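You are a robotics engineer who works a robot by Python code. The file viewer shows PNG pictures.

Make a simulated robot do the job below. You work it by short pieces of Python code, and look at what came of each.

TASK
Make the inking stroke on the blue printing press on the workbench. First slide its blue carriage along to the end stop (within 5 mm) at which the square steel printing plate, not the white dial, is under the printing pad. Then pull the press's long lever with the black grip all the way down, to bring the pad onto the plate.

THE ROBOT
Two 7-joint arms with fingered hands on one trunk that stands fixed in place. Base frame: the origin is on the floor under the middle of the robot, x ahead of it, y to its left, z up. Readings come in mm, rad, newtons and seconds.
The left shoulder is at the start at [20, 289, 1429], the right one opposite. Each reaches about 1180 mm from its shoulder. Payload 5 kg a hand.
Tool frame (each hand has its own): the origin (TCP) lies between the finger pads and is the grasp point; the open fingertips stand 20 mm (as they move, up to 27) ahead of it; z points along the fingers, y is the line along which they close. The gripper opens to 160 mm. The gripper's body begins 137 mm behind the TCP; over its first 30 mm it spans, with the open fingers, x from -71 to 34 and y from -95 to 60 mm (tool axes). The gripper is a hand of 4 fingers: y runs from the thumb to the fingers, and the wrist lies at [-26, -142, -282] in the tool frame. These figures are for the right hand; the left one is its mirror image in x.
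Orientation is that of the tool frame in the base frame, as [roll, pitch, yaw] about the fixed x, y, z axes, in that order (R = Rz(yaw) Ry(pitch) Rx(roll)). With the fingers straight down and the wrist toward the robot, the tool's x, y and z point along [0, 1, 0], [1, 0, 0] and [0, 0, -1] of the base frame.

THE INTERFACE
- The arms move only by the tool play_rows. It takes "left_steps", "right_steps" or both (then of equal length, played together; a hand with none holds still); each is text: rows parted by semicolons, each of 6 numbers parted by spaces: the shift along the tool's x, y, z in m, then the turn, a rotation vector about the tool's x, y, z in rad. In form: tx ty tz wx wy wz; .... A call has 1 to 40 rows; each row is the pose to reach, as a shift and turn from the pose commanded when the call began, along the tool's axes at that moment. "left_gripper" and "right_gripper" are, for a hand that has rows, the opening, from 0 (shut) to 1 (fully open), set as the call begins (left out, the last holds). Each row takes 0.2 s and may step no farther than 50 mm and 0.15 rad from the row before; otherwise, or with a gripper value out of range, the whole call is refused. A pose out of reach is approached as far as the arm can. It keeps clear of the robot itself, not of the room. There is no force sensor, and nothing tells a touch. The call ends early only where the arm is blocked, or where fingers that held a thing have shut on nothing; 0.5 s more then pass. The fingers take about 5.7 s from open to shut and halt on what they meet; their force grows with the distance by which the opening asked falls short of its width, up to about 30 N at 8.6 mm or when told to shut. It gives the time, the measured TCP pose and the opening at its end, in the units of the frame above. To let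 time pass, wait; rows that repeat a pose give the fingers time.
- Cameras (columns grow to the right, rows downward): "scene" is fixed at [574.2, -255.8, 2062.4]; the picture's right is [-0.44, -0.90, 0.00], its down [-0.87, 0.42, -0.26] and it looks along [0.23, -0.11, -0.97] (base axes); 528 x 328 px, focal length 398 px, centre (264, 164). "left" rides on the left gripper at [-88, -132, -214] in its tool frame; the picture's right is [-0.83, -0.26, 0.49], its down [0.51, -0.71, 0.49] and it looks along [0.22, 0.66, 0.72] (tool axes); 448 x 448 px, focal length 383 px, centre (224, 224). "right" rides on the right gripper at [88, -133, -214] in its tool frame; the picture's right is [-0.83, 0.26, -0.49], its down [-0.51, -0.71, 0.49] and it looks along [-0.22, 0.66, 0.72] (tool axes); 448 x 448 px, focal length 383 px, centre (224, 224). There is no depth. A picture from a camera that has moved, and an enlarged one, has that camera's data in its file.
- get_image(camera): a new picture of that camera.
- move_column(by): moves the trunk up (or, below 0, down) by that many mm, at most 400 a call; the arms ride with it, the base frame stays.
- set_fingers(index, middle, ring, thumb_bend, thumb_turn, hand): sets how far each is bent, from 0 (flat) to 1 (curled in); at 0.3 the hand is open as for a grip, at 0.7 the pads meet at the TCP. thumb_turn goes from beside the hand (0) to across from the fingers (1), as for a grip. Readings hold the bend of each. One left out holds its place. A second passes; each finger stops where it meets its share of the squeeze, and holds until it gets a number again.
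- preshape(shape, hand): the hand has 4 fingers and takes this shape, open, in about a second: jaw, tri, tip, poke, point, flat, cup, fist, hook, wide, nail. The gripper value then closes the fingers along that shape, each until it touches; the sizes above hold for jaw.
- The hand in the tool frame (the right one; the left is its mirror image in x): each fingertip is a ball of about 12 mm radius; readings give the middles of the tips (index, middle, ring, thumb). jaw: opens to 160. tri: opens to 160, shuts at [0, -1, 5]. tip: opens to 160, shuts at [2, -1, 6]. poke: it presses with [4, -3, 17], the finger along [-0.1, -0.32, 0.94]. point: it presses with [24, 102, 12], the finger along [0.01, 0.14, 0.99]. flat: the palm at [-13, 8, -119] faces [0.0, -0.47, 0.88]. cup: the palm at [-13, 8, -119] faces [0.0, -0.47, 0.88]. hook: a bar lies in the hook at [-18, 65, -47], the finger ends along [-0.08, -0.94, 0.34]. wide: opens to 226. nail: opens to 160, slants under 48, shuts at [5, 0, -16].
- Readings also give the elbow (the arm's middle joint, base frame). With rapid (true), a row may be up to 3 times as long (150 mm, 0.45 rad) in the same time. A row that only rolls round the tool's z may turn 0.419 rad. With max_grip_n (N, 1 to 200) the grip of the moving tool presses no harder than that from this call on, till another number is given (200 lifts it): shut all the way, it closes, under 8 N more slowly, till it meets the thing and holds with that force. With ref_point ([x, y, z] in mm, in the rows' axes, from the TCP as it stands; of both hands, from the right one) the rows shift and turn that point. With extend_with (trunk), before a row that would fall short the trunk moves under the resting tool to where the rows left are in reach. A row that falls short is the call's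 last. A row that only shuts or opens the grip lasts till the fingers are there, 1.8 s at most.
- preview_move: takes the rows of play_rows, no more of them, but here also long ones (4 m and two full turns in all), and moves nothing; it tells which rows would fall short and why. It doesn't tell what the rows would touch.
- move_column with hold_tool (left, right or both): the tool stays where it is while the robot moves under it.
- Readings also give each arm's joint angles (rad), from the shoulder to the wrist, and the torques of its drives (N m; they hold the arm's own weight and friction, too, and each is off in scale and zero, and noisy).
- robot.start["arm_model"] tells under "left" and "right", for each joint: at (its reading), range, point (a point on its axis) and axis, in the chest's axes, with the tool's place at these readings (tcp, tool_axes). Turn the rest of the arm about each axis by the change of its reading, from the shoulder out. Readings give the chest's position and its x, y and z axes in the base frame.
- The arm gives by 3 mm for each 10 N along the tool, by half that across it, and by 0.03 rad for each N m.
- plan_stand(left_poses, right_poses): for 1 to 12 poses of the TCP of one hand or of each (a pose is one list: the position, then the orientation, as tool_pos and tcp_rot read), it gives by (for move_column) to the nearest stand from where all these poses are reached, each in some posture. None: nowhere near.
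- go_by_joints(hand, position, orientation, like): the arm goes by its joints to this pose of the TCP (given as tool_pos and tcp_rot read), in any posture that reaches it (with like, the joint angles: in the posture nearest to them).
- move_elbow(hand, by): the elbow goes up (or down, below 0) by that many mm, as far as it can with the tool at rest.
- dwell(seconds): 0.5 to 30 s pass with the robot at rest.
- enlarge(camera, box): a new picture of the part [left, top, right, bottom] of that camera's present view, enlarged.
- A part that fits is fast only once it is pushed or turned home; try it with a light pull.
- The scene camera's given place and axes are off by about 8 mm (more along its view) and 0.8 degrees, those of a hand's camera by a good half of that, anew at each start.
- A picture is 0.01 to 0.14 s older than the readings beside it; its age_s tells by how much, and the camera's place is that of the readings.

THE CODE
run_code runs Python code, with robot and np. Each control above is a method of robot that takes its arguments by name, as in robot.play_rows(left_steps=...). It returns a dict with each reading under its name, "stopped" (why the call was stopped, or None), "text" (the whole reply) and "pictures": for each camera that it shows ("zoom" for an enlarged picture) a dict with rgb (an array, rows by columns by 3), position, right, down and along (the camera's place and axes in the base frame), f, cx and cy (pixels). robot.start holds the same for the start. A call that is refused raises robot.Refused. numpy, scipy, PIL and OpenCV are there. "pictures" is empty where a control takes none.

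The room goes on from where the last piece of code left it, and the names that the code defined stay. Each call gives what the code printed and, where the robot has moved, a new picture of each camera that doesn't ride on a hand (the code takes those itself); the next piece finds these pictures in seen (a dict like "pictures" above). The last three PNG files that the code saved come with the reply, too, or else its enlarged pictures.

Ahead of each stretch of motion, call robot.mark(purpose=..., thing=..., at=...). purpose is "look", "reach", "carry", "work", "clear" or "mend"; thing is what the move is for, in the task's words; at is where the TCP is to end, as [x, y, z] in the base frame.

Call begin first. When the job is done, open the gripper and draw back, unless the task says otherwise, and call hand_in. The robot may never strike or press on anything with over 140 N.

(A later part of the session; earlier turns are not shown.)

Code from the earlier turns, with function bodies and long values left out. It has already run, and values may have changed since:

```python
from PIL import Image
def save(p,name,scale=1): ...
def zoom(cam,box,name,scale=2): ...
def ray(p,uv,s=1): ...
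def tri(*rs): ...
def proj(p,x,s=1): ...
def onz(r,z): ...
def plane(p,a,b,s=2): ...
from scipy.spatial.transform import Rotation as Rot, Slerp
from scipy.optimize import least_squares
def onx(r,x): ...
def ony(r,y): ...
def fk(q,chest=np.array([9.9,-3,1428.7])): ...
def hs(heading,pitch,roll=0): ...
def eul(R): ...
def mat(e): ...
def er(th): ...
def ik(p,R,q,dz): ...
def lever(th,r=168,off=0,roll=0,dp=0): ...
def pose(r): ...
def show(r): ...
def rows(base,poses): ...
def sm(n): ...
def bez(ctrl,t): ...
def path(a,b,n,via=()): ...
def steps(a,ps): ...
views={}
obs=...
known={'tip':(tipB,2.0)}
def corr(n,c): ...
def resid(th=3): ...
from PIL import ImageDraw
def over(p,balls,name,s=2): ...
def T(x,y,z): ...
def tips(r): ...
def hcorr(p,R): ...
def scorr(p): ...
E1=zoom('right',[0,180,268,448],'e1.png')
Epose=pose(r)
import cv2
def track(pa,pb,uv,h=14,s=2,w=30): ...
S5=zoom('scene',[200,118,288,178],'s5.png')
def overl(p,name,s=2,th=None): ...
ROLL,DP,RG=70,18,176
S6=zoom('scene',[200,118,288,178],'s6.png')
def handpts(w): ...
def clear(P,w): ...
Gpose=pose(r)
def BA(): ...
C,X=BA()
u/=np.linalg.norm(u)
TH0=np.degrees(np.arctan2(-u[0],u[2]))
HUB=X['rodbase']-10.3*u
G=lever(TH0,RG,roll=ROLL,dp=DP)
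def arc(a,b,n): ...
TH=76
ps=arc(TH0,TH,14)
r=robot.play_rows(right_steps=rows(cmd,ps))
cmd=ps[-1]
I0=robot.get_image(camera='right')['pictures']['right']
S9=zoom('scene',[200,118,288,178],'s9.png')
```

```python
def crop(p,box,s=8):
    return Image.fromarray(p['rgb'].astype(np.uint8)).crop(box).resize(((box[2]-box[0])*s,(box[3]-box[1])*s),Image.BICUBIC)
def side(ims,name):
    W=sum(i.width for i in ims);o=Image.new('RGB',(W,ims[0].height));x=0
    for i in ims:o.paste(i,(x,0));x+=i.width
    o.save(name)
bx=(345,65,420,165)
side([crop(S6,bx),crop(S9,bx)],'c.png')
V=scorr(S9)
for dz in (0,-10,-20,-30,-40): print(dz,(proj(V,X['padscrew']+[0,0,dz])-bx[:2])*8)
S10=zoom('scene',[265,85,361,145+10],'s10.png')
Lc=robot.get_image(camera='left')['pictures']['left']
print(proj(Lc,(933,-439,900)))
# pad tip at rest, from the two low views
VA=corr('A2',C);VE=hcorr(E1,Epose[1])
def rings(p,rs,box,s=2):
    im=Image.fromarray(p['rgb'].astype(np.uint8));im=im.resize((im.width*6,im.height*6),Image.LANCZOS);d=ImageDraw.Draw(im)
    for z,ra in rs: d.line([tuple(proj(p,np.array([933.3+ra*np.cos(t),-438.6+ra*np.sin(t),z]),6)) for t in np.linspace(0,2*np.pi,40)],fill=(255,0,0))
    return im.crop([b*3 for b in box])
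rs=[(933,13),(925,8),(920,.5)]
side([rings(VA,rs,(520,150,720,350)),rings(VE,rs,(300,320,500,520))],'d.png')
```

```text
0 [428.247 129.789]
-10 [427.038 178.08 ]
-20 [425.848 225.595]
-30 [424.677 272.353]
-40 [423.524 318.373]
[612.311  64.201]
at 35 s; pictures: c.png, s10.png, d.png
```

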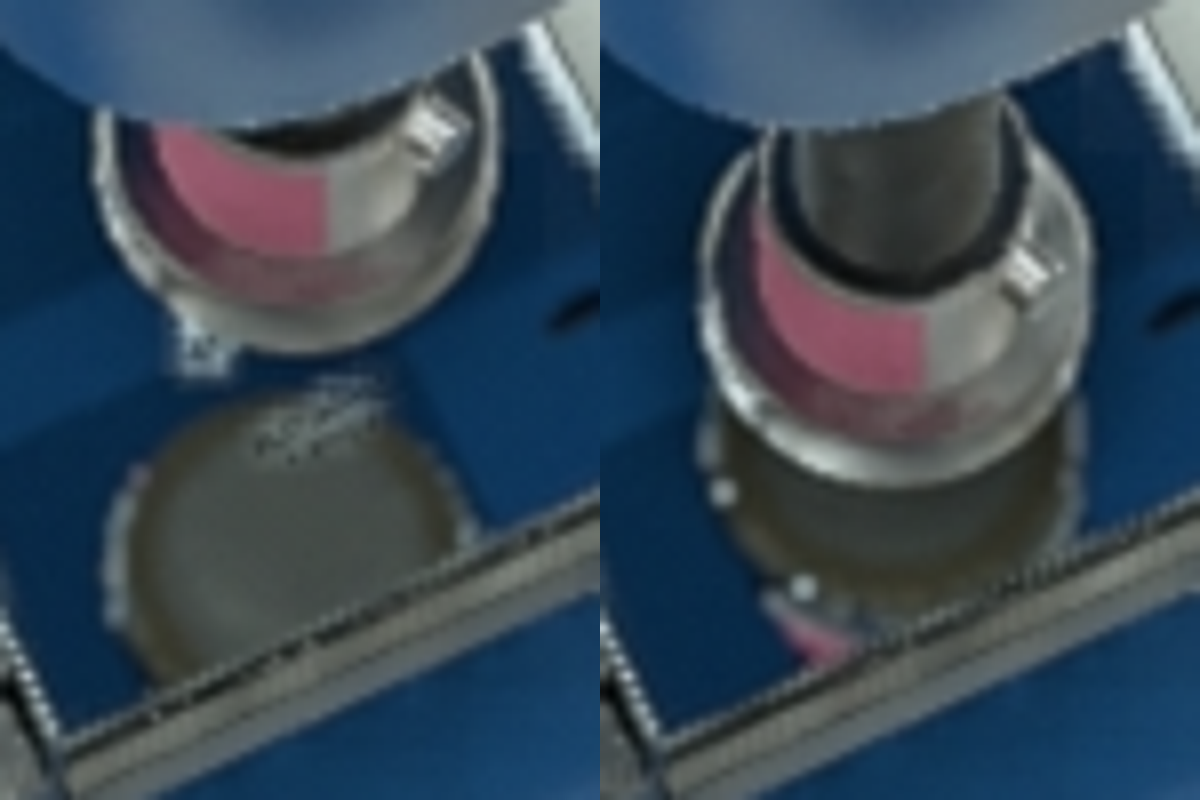

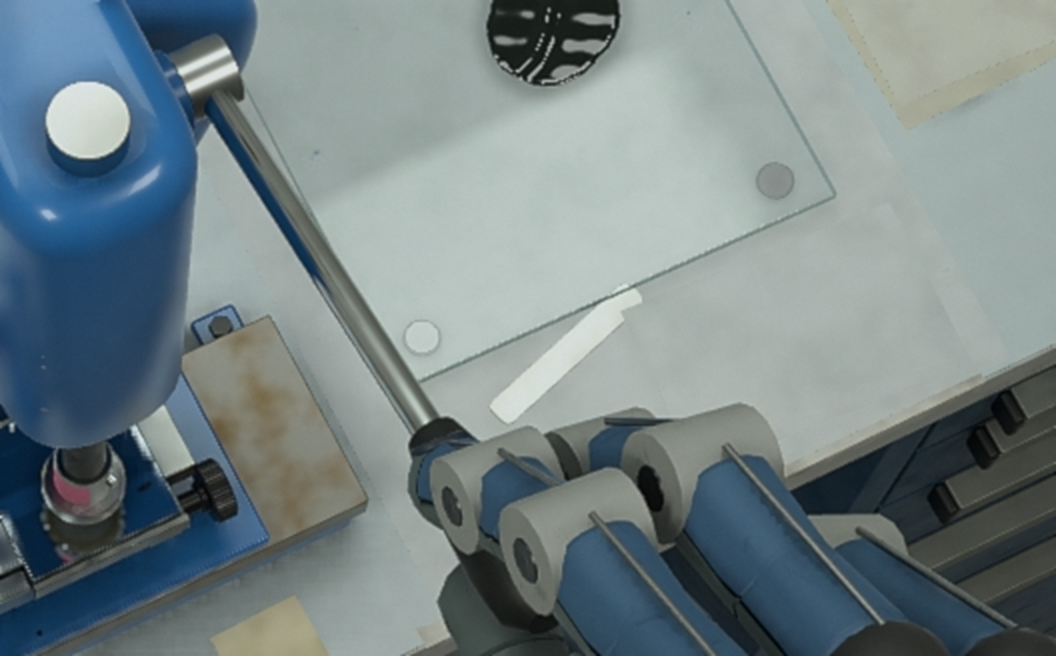

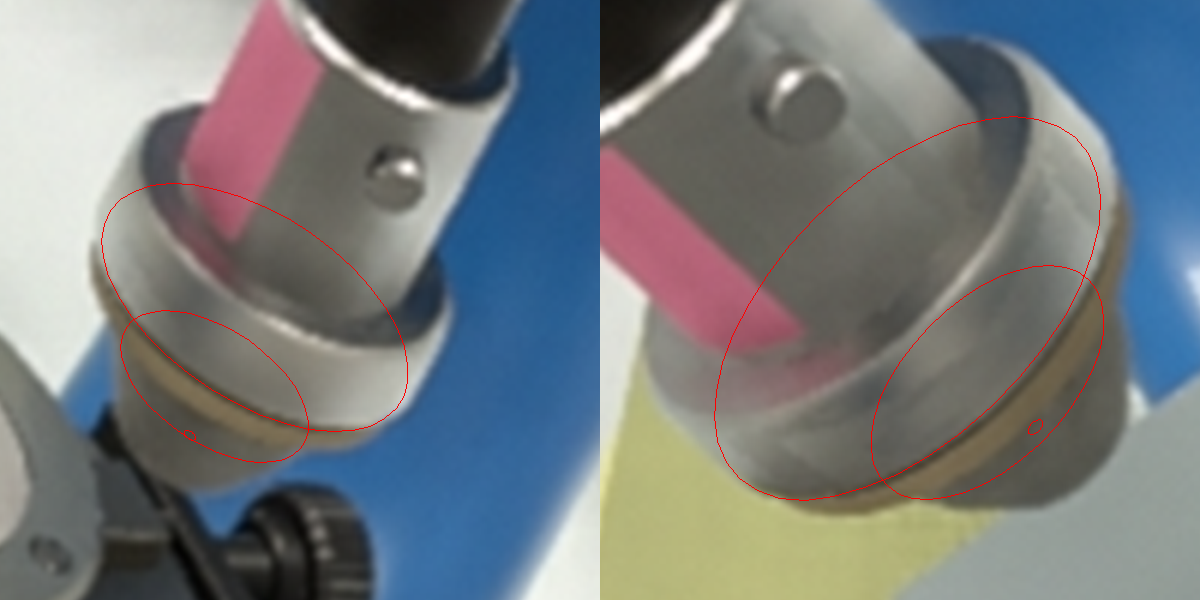

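```python
def leverangle(p):
    V=scorr(p);g=cv2.cvtColor(p['rgb'].astype(np.uint8),cv2.COLOR_RGB2GRAY).astype(float)
    from scipy.ndimage import map_coordinates
    return V,g
for uv in [(428,424)]:
    q=ony(ray(scorr(S10),uv,2),HUB[1])-HUB;print(np.degrees(np.arctan2(-q[0],q[2])),np.linalg.norm(q))
for t in (72,74,76): print(t,proj(scorr(S10),HUB+139*er(t),2))
TH2=78.5
ps=[lever(TH+(TH2-TH)*t,RG,roll=ROLL,dp=DP) for t in (0.35,0.7,1)]
robot.mark(purpose='work',thing="press's long lever with the black grip, pull it all the way down",at=ps[-1][0].tolist())
r=robot.play_rows(right_steps=rows(cmd,ps));show(r);cmd=ps[-1];TH=TH2
print('err',pose(r)[0]-cmd[0],Rot.from_matrix(pose(r)[1]@cmd[1].T).as_rotvec())
J1=zoom('right',[100,180,300,380],'j1.png');Jpose=pose(r);rJ=r
S11=zoom('scene',[200,118,288,178],'s11.png')
S12=zoom('scene',[265,85,361,155],'s12.png')
side([crop(S9,bx),crop(S11,bx)],'c.png');save(J1,'j1.png',2)
print(track(S9,S11,(765,212),h=14,w=8))
```

```text
73.05149451078677 133.2189180603341
72 [438.168 434.708]
74 [439.053 445.569]
76 [439.619 455.853]
stopped: None t 35.9
  right_tool_pos [780.8, -481.6, 1179.5]
  right_tcp_rot [2.09, -0.299, 1.396]
  right_grip_width 8.8
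  right_bend [0.65, 0.71, 1.0, 0.66, 1.0]
  right_fingertips [[16.6, 20.4, 7.7], [-16.0, 7.3, 4.7], [-45.2, -6.8, -102.6], [0.8, -17.4, 2.9]]
  right_joint angles [2.532, -0.192, -0.581, 2.155, -0.129, 1.246, 0.829]
  right_joint torques [34.24, -2.61, -10.19, -10.74, 1.86, 2.77, -0.19]
  right_elbow [296.6, -220.5, 1495.0]
  chest position [8.5, -1.4, 1148.5]
err [0.95  0.8   2.818] [-0.007 -0.021 -0.004]
((765, 214), 0.9754476547241211)
at 36 s; pictures: scene, s12.png, c.png, j1.png
```

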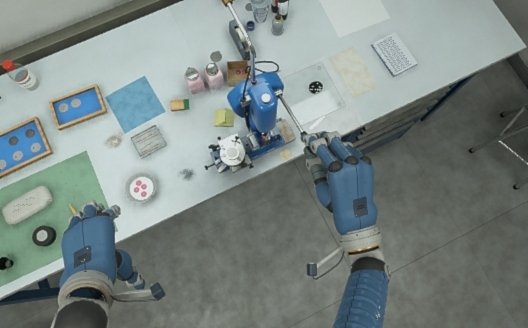

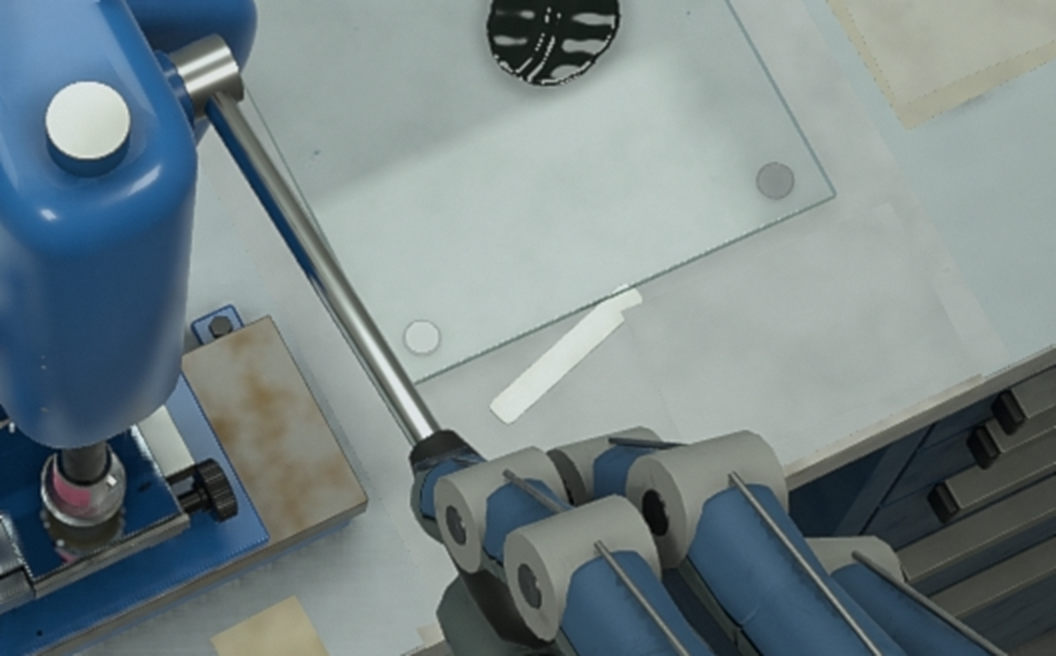

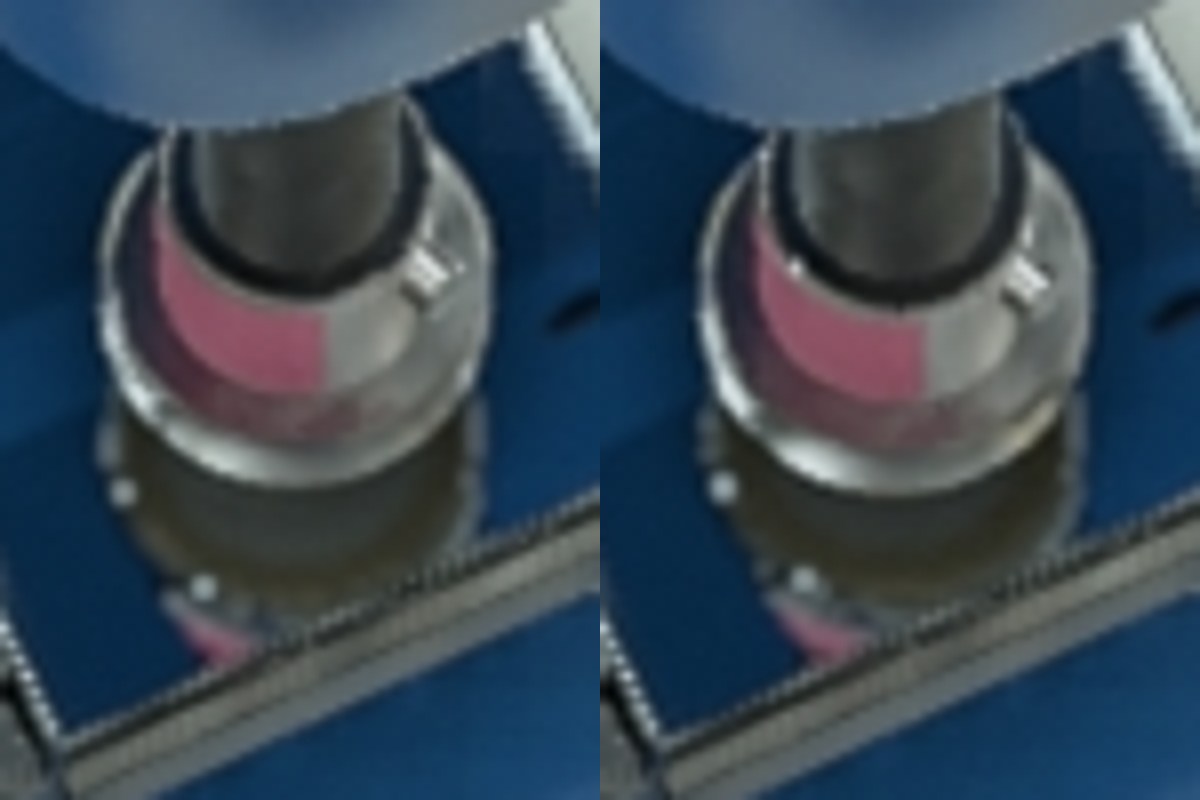

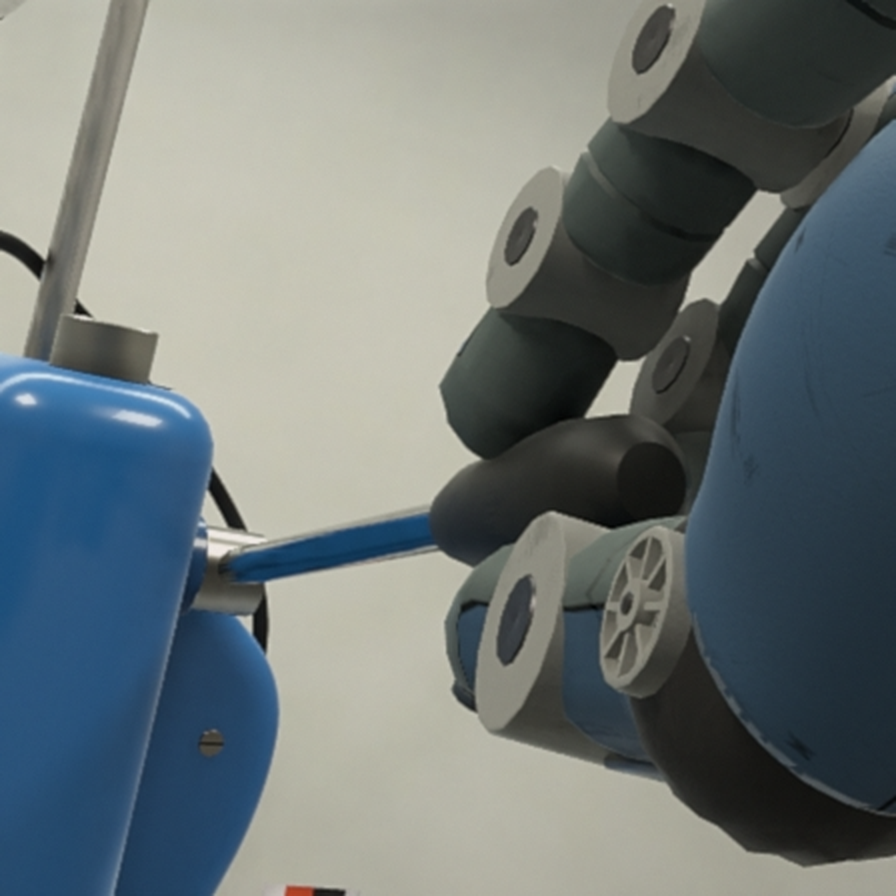

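```python
from scipy.ndimage import map_coordinates
def leverangle(p,guess):
    # follow the arc of the grip's inner end until the bright rod turns to the black grip
    V=scorr(p);u0=proj(V,HUB+133.2*er(guess),2)
    uv,sc=track(S12,p,(430,432),h=11,w=60)
    q=ony(ray(V,(uv[0],uv[1]+5),2),HUB[1])-HUB
    ths=np.arange(60,120,0.05);vs=np.array([proj(V,HUB+133.2*er(t),2)[1] for t in ths]);m=np.argmax(vs)
    return float(np.interp(uv[1]+5,vs[:m],ths[:m])),uv,round(sc,2)
print(leverangle(S10,73),leverangle(S12,75.5))
last=leverangle(S12,75.5)[0]
for k in range(4):
    TH2=TH+3
    ps=[lever(TH+(TH2-TH)*t,RG,roll=ROLL,dp=DP) for t in (0.35,0.7,1)]
    robot.mark(purpose='work',thing="press's long lever with the black grip, pull it all the way down",at=ps[-1][0].tolist())
    r=robot.play_rows(right_steps=rows(cmd,ps));show(r);cmd=ps[-1];TH=TH2
    err=pose(r)[0]-cmd[0];print('err',err,Rot.from_matrix(pose(r)[1]@cmd[1].T).as_rotvec())
    S13=zoom('scene',[265,85,361,155],'s13.png')
    a=leverangle(S13,last+3);print('TH',TH,'lever',a,'moved',a[0]-last)
    mv=a[0]-last;last=a[0]
    if r['stopped'] or mv<2.3 or a[2]<0.7 or np.linalg.norm(err)>5: break
S14=zoom('scene',[200,118,288,178],'s14.png');save(S13,'s13.png',2)
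side([crop(S11,bx),crop(S14,bx)],'c.png')
K1=zoom('right',[100,180,300,380],'k1.png')
print(track(S9,S14,(765,212),h=14,w=12))
```

```text
(73.209302203296, (429, 420), 0.94) (75.59446586637108, (430, 432), 1.0)
stopped: None t 36.8
  right_tool_pos [779.8, -483.2, 1171.0]
  right_tcp_rot [2.033, -0.312, 1.42]
  right_grip_width 8.8
  right_bend [0.65, 0.71, 1.0, 0.66, 1.0]
  right_fingertips [[16.6, 20.4, 7.7], [-16.0, 7.3, 4.7], [-45.2, -6.8, -102.6], [0.8, -17.4, 2.9]]
  right_joint angles [2.491, -0.168, -0.565, 2.162, -0.082, 1.347, 0.815]
  right_joint torques [34.72, -1.81, -11.49, -9.73, 2.23, 2.45, -0.29]
  right_elbow [313.6, -232.7, 1482.1]
  chest position [8.7, -1.3, 1148.5]
err [ 1.55  -0.8    3.392] [-0.003 -0.024  0.002]
TH 81.5 lever (78.37582468855229, (431, 445), 0.98) moved 2.781358822181204
stopped: None t 38.1
  right_tool_pos [778.0, -481.3, 1165.0]
  right_tcp_rot [1.973, -0.32, 1.44]
  right_grip_width 6.9
  right_bend [0.62, 0.72, 1.0, 0.68, 1.0]
  right_fingertips [[17.2, 24.6, 8.6], [-16.8, 2.6, 3.2], [-45.2, -6.8, -102.6], [1.7, -12.4, 2.5]]
  right_joint angles [2.445, -0.147, -0.548, 2.161, -0.033, 1.442, 0.801]
  right_joint torques [27.85, 0.25, -9.21, -4.6, 1.04, -0.72, -0.97]
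  right_elbow [328.0, -242.9, 1473.8]
  chest position [7.4, -0.5, 1148.2]
err [0.873 1.1   6.537] [-0.003 -0.029  0.004]
TH 84.5 lever (78.37582468855229, (431, 445), 0.98) moved 0.0
((765, 216), 0.9645197987556458)
at 38 s; pictures: scene, s13.png, c.png, k1.png
```

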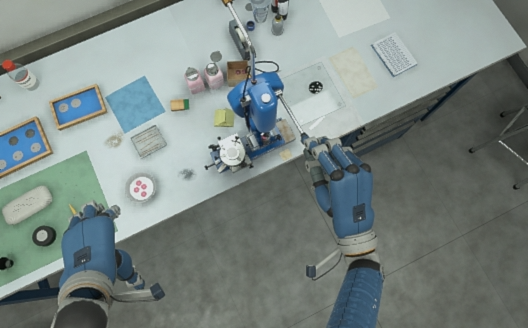

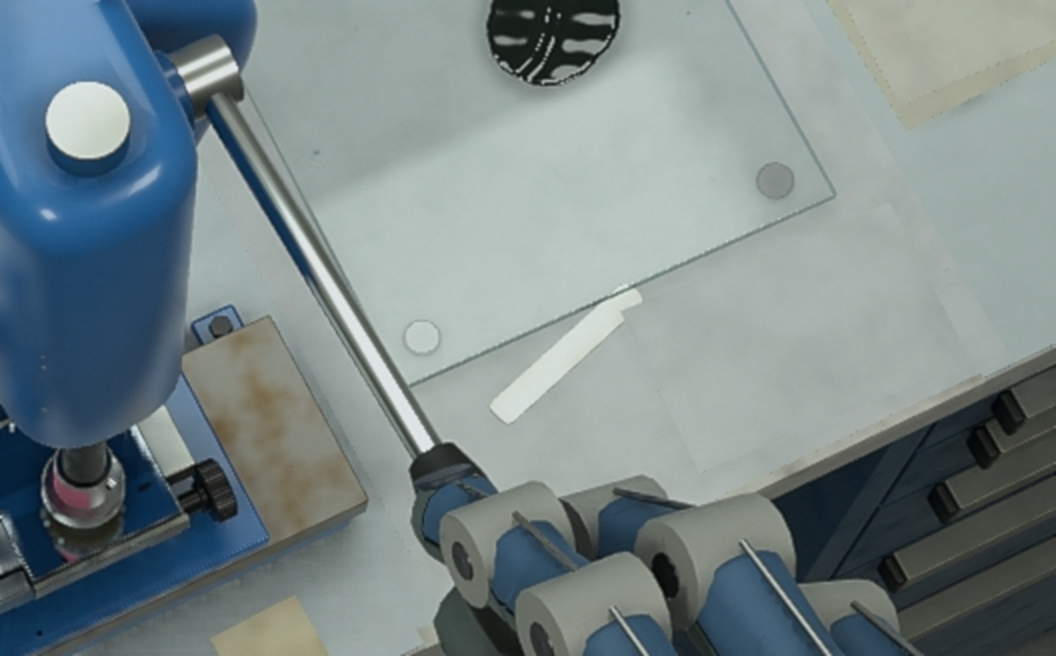

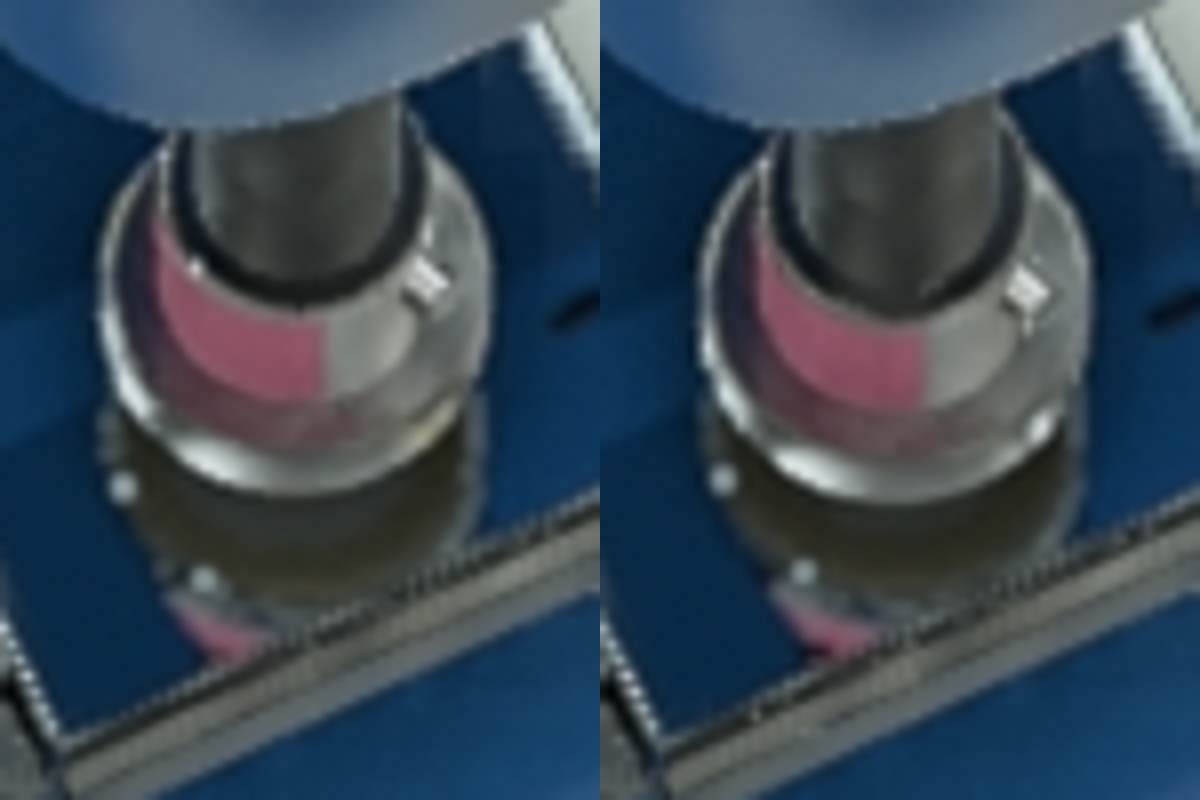

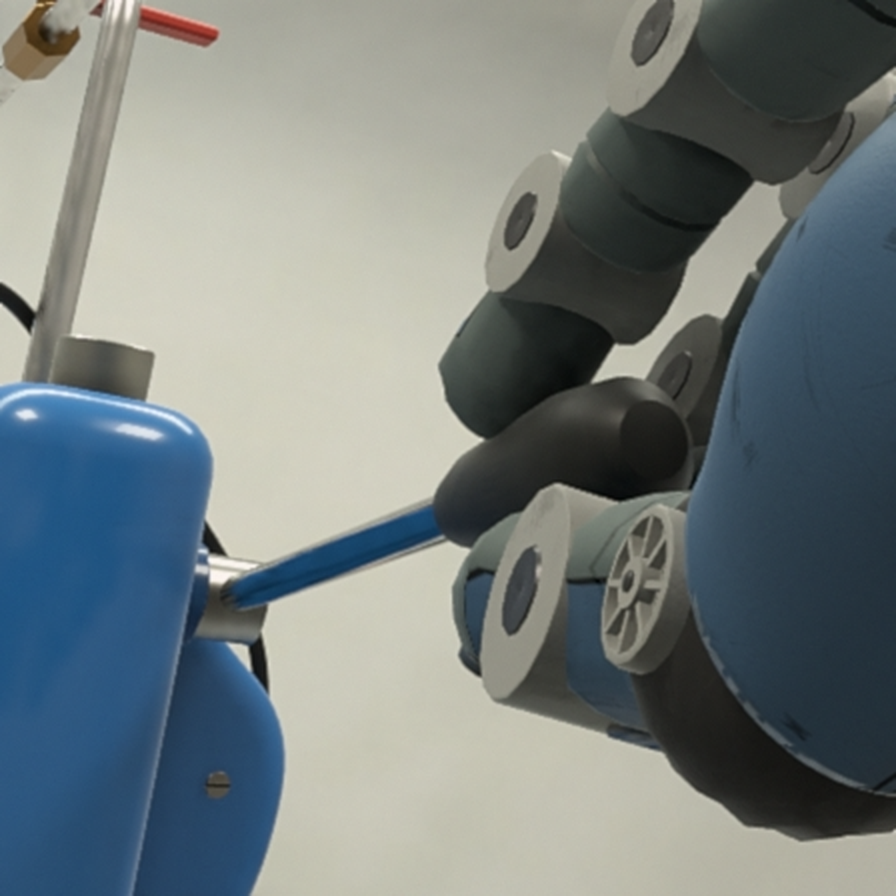

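```python
TH2=81
ps=[lever(TH+(TH2-TH)*t,RG,roll=ROLL,dp=DP) for t in sm(5)]
robot.mark(purpose='clear',thing="black grip of the press's long lever",at=ps[-1][0].tolist())
r=robot.play_rows(right_steps=rows(cmd,ps),right_gripper=0.2);show(r);cmd=ps[-1];TH=TH2
print('err',pose(r)[0]-cmd[0],Rot.from_matrix(pose(r)[1]@cmd[1].T).as_rotvec())
S15=zoom('scene',[265,85,361,155],'s15.png');print(leverangle(S15,76))
K2=zoom('right',[100,180,300,380],'k2.png')
```

```text
stopped: None t 39.8
  right_tool_pos [780.0, -483.0, 1168.5]
  right_tcp_rot [2.066, -0.308, 1.404]
  right_grip_width 35.7
  right_bend [0.6, 0.62, 0.95, 0.62, 1.0]
  right_fingertips [[15.6, 33.3, 5.5], [-15.9, 28.7, 6.0], [-44.8, -11.7, -86.8], [-0.1, -29.6, 5.0]]
  right_joint angles [2.505, -0.173, -0.567, 2.162, -0.099, 1.306, 0.813]
  right_joint torques [37.61, -4.95, -9.49, -11.67, 2.0, 4.05, 0.09]
  right_elbow [310.3, -232.6, 1485.0]
  chest position [9.1, -1.7, 1147.5]
err [ 1.516 -0.6   -0.626] [-0.002 -0.001 -0.004]
(76.00780787365775, (430, 434), 0.99)
at 40 s; pictures: scene, s15.png, k2.png
```

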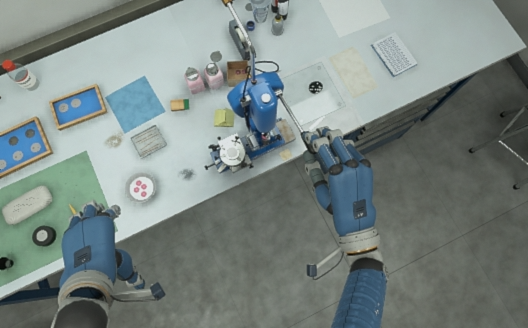

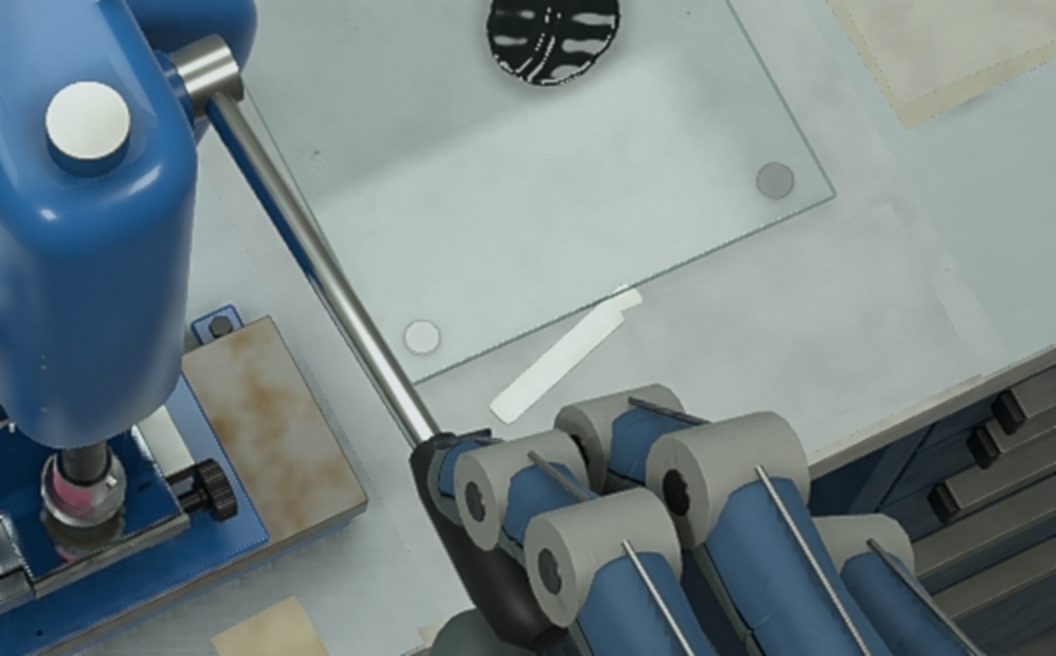

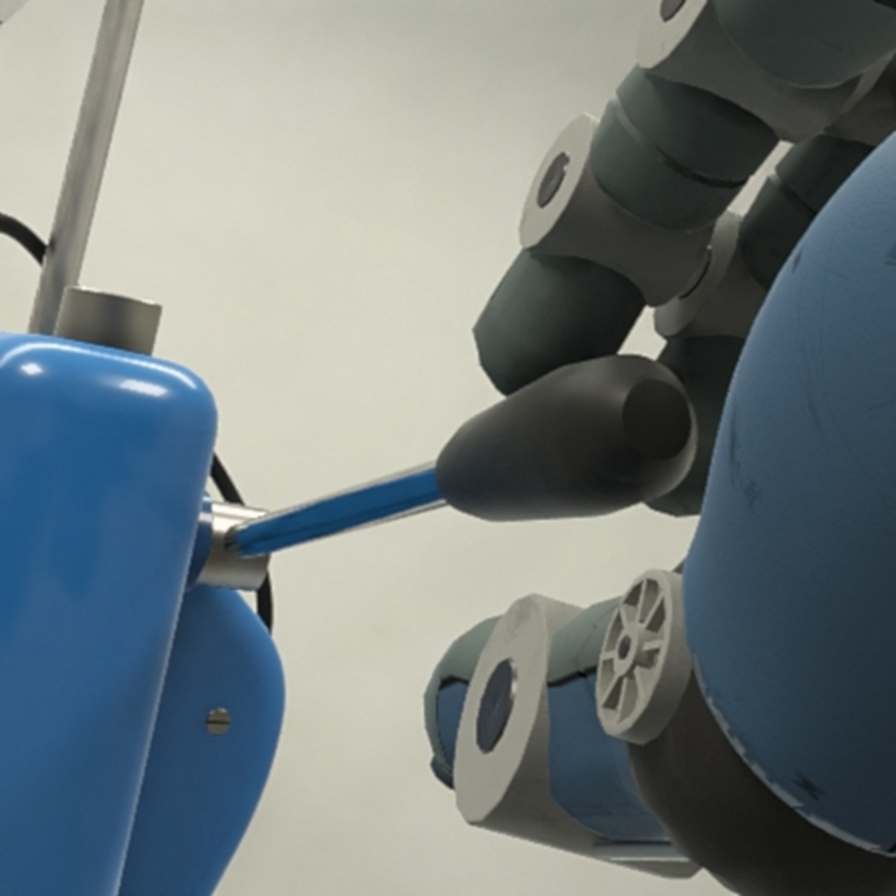

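```python
TH2=36
ps=arc(TH,TH2,15)
robot.mark(purpose='clear',thing="press's long lever, let its spring bring it up gently",at=ps[-1][0].tolist())
r=robot.play_rows(right_steps=rows(cmd,ps));show(r);cmd=ps[-1];TH=TH2
print('err',pose(r)[0]-cmd[0],Rot.from_matrix(pose(r)[1]@cmd[1].T).as_rotvec())
S16=zoom('scene',[200,118,288,178],'s16.png')
K3=zoom('right',[100,180,300,380],'k3.png')
for uv in [(398,376),(115,544),(765,185)]: print(uv,track(S6,S16,uv,h=14,w=12))
END=(np.array([735,-600,1350.]),cmd[1])
ps=path(cmd,END,12,via=[cmd[0]-60*cmd[1][:,2]+45*er(TH0)-10*cmd[1][:,0]])
for i,P in enumerate(ps): print(P[0].round(),round(clear(P,32+28*0.2*(i+1))),round(clear(P,32)))
print(robot.preview_move(right_steps=rows(cmd,ps))['text'])
```

```text
stopped: None t 43.4
  right_tool_pos [848.5, -482.6, 1283.6]
  right_tcp_rot [2.844, -0.105, 1.24]
  right_grip_width 32.6
  right_bend [0.61, 0.62, 0.95, 0.62, 1.0]
  right_fingertips [[14.7, 28.9, 5.4], [-15.9, 28.7, 6.0], [-44.8, -11.7, -86.8], [-0.1, -29.6, 5.0]]
  right_joint angles [2.765, 0.464, 0.239, 1.347, -1.023, -0.641, 0.764]
  right_joint torques [43.92, -17.64, 13.21, -21.97, -1.5, 4.2, 0.29]
  right_elbow [201.4, -480.7, 1511.3]
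  chest position [8.8, -4.2, 1148.6]
err [-0.367 -0.2   -0.381] [-0.001 -0.001  0.002]
(398, 376) ((398, 376), 0.9720404148101807)
(115, 544) ((115, 544), 0.999643862247467)
(765, 185) ((765, 185), 0.9943816065788269)
[ 847. -483. 1288.] 1 -1
[ 842. -484. 1297.] 5 0
[ 834. -488. 1310.] 8 0
[ 823. -494. 1324.] 14 7
[ 811. -503. 1337.] 27 20
[ 797. -516. 1347.] 42 37
[ 783. -533. 1353.] 58 55
[ 768. -551. 1356.] 76 74
[ 755. -569. 1356.] 93 92
[ 745. -585. 1353.] 108 107
[ 738. -596. 1351.] 119 118
[ 735. -600. 1350.] 123 122
every row is in reach
right fingertips at the last pose, as now bent (base frame): [[768.0, -596.0, 1353.0], [757.0, -624.0, 1350.0], [684.0, -639.0, 1423.0], [710.0, -590.0, 1335.0]]
at 43 s; pictures: scene, s16.png, k3.png
```

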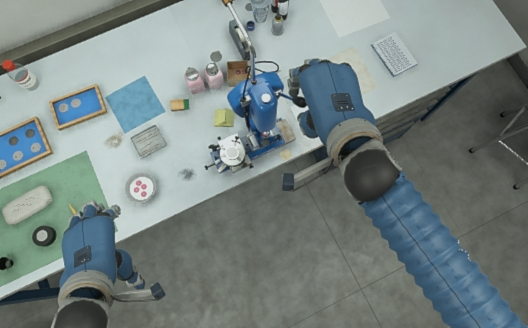

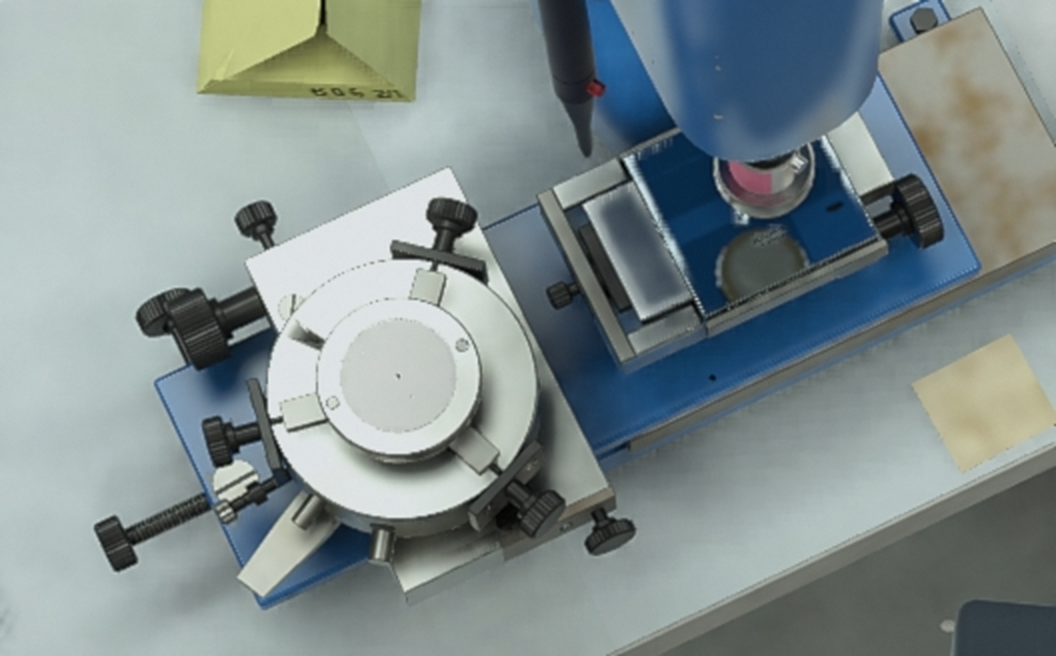

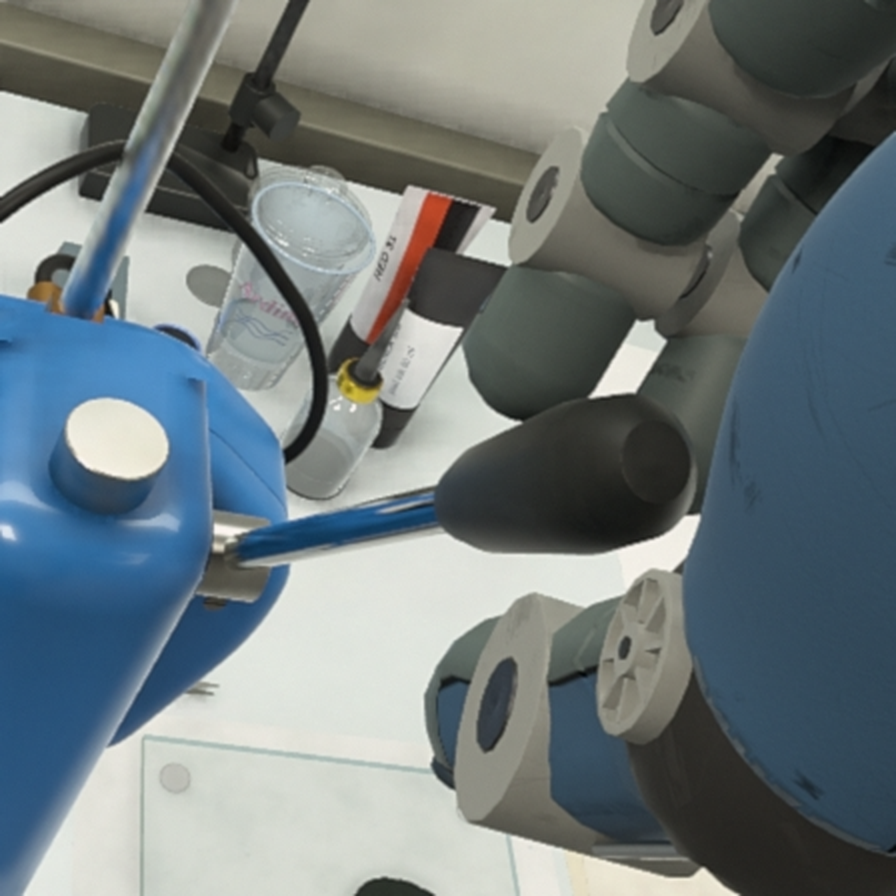

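```python
END=(np.array([690,-590,1360.]),cmd[1])
ps=path(cmd,END,16,via=[cmd[0]-75*cmd[1][:,2]+35*er(TH0)])
print([round(clear(P,32+28*0.2*(i+1))) for i,P in enumerate(ps)],clear(END,160))
robot.mark(purpose='clear',thing="black grip of the press's long lever",at=END[0].tolist())
r=robot.play_rows(right_steps=rows(cmd,ps),right_gripper=1.0);show(r);cmd=ps[-1]
S17=zoom('scene',[200,118,288,178],'s17.png')
for uv in [(398,376),(115,544),(765,185)]: print(uv,track(S5,S17,uv,h=14,w=12))
S18=zoom('scene',[210,50,330,170],'s18.png')
M0=robot.get_image(camera='right')['pictures']['right'];save(M0,'r.png',2)
```

```text
[1, 5, 8, 11, 16, 24, 34, 46, 60, 74, 89, 104, 118, 129, 136, 139] 138.6526043280051
stopped: None t 47.2
  right_tool_pos [690.0, -591.1, 1357.8]
  right_tcp_rot [2.836, -0.108, 1.242]
  right_grip_width 158.1
  right_bend [0.3, 0.3, 0.95, 0.3, 0.97]
  right_fingertips [[16.8, 90.5, 4.8], [-15.3, 91.7, 6.3], [-44.8, -11.7, -86.8], [-0.2, -92.6, 3.0]]
  right_joint angles [2.972, 0.981, 0.648, 1.511, -1.471, -1.147, 0.707]
  right_joint torques [29.95, -31.58, 22.99, -11.78, -2.1, 4.36, 0.15]
  right_elbow [92.2, -651.1, 1408.8]
  chest position [7.8, -4.6, 1148.6]
(398, 376) ((398, 376), 0.967866063117981)
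(115, 544) ((115, 544), 0.9996554255485535)
(765, 185) ((765, 185), 0.9692134261131287)
at 47 s; pictures: scene, s17.png, s18.png, r.png
```

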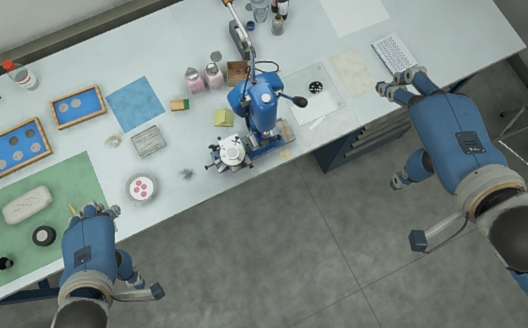

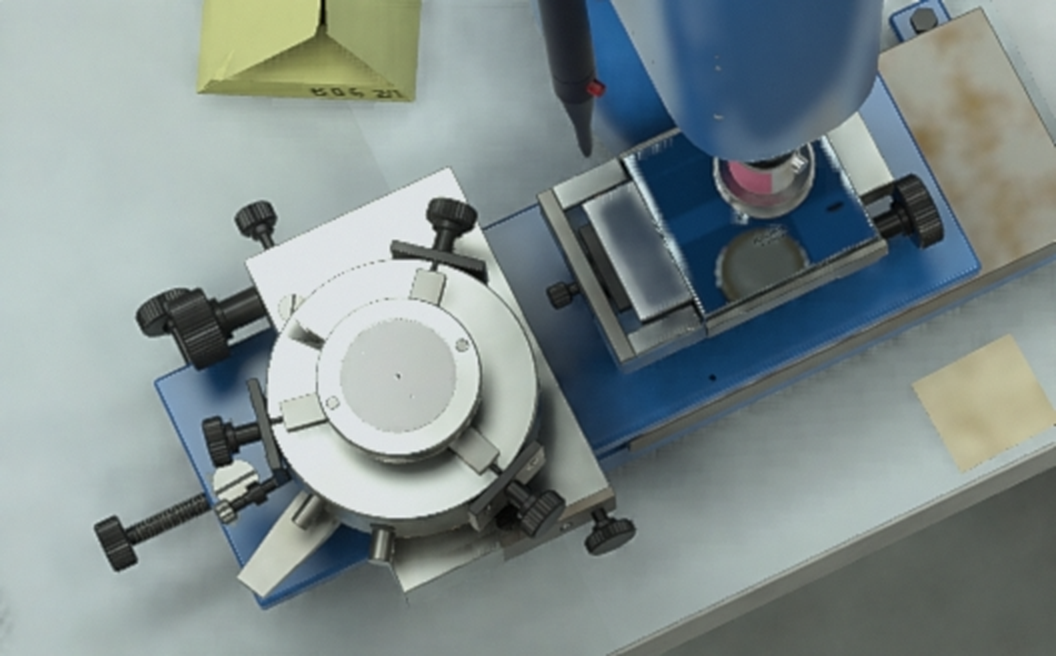

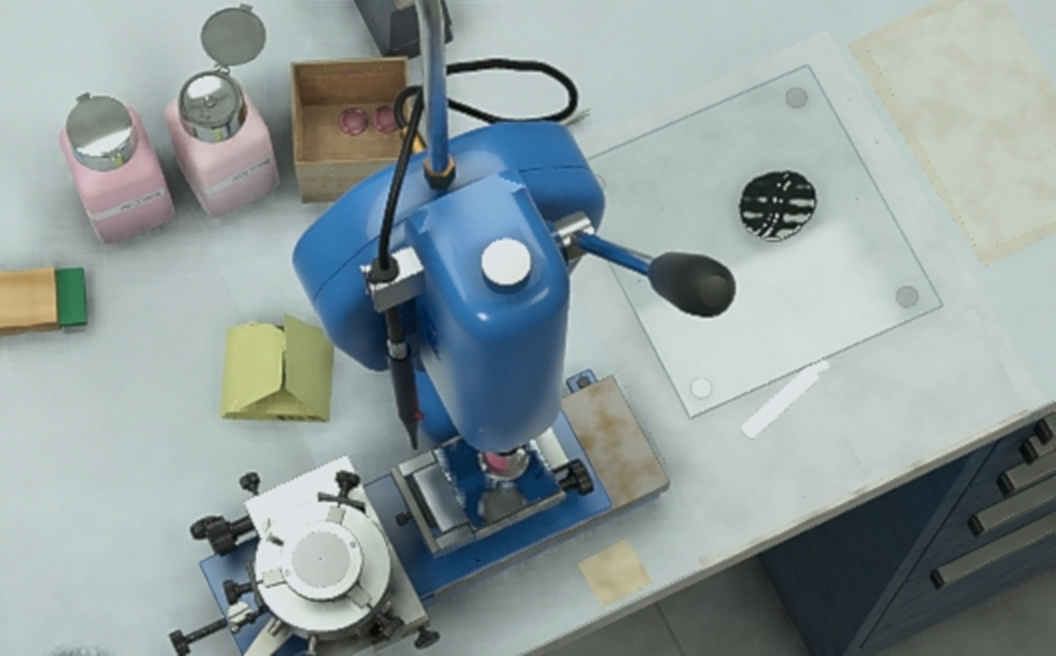

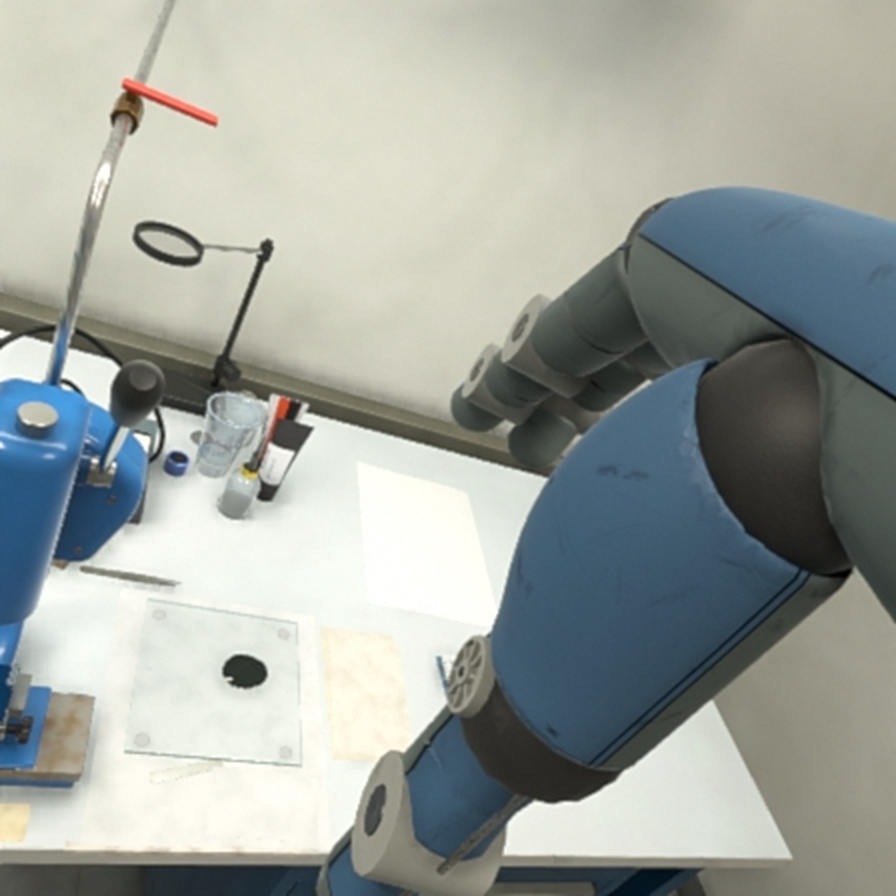

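Request:
hand_in()

```text
Handed in.
```

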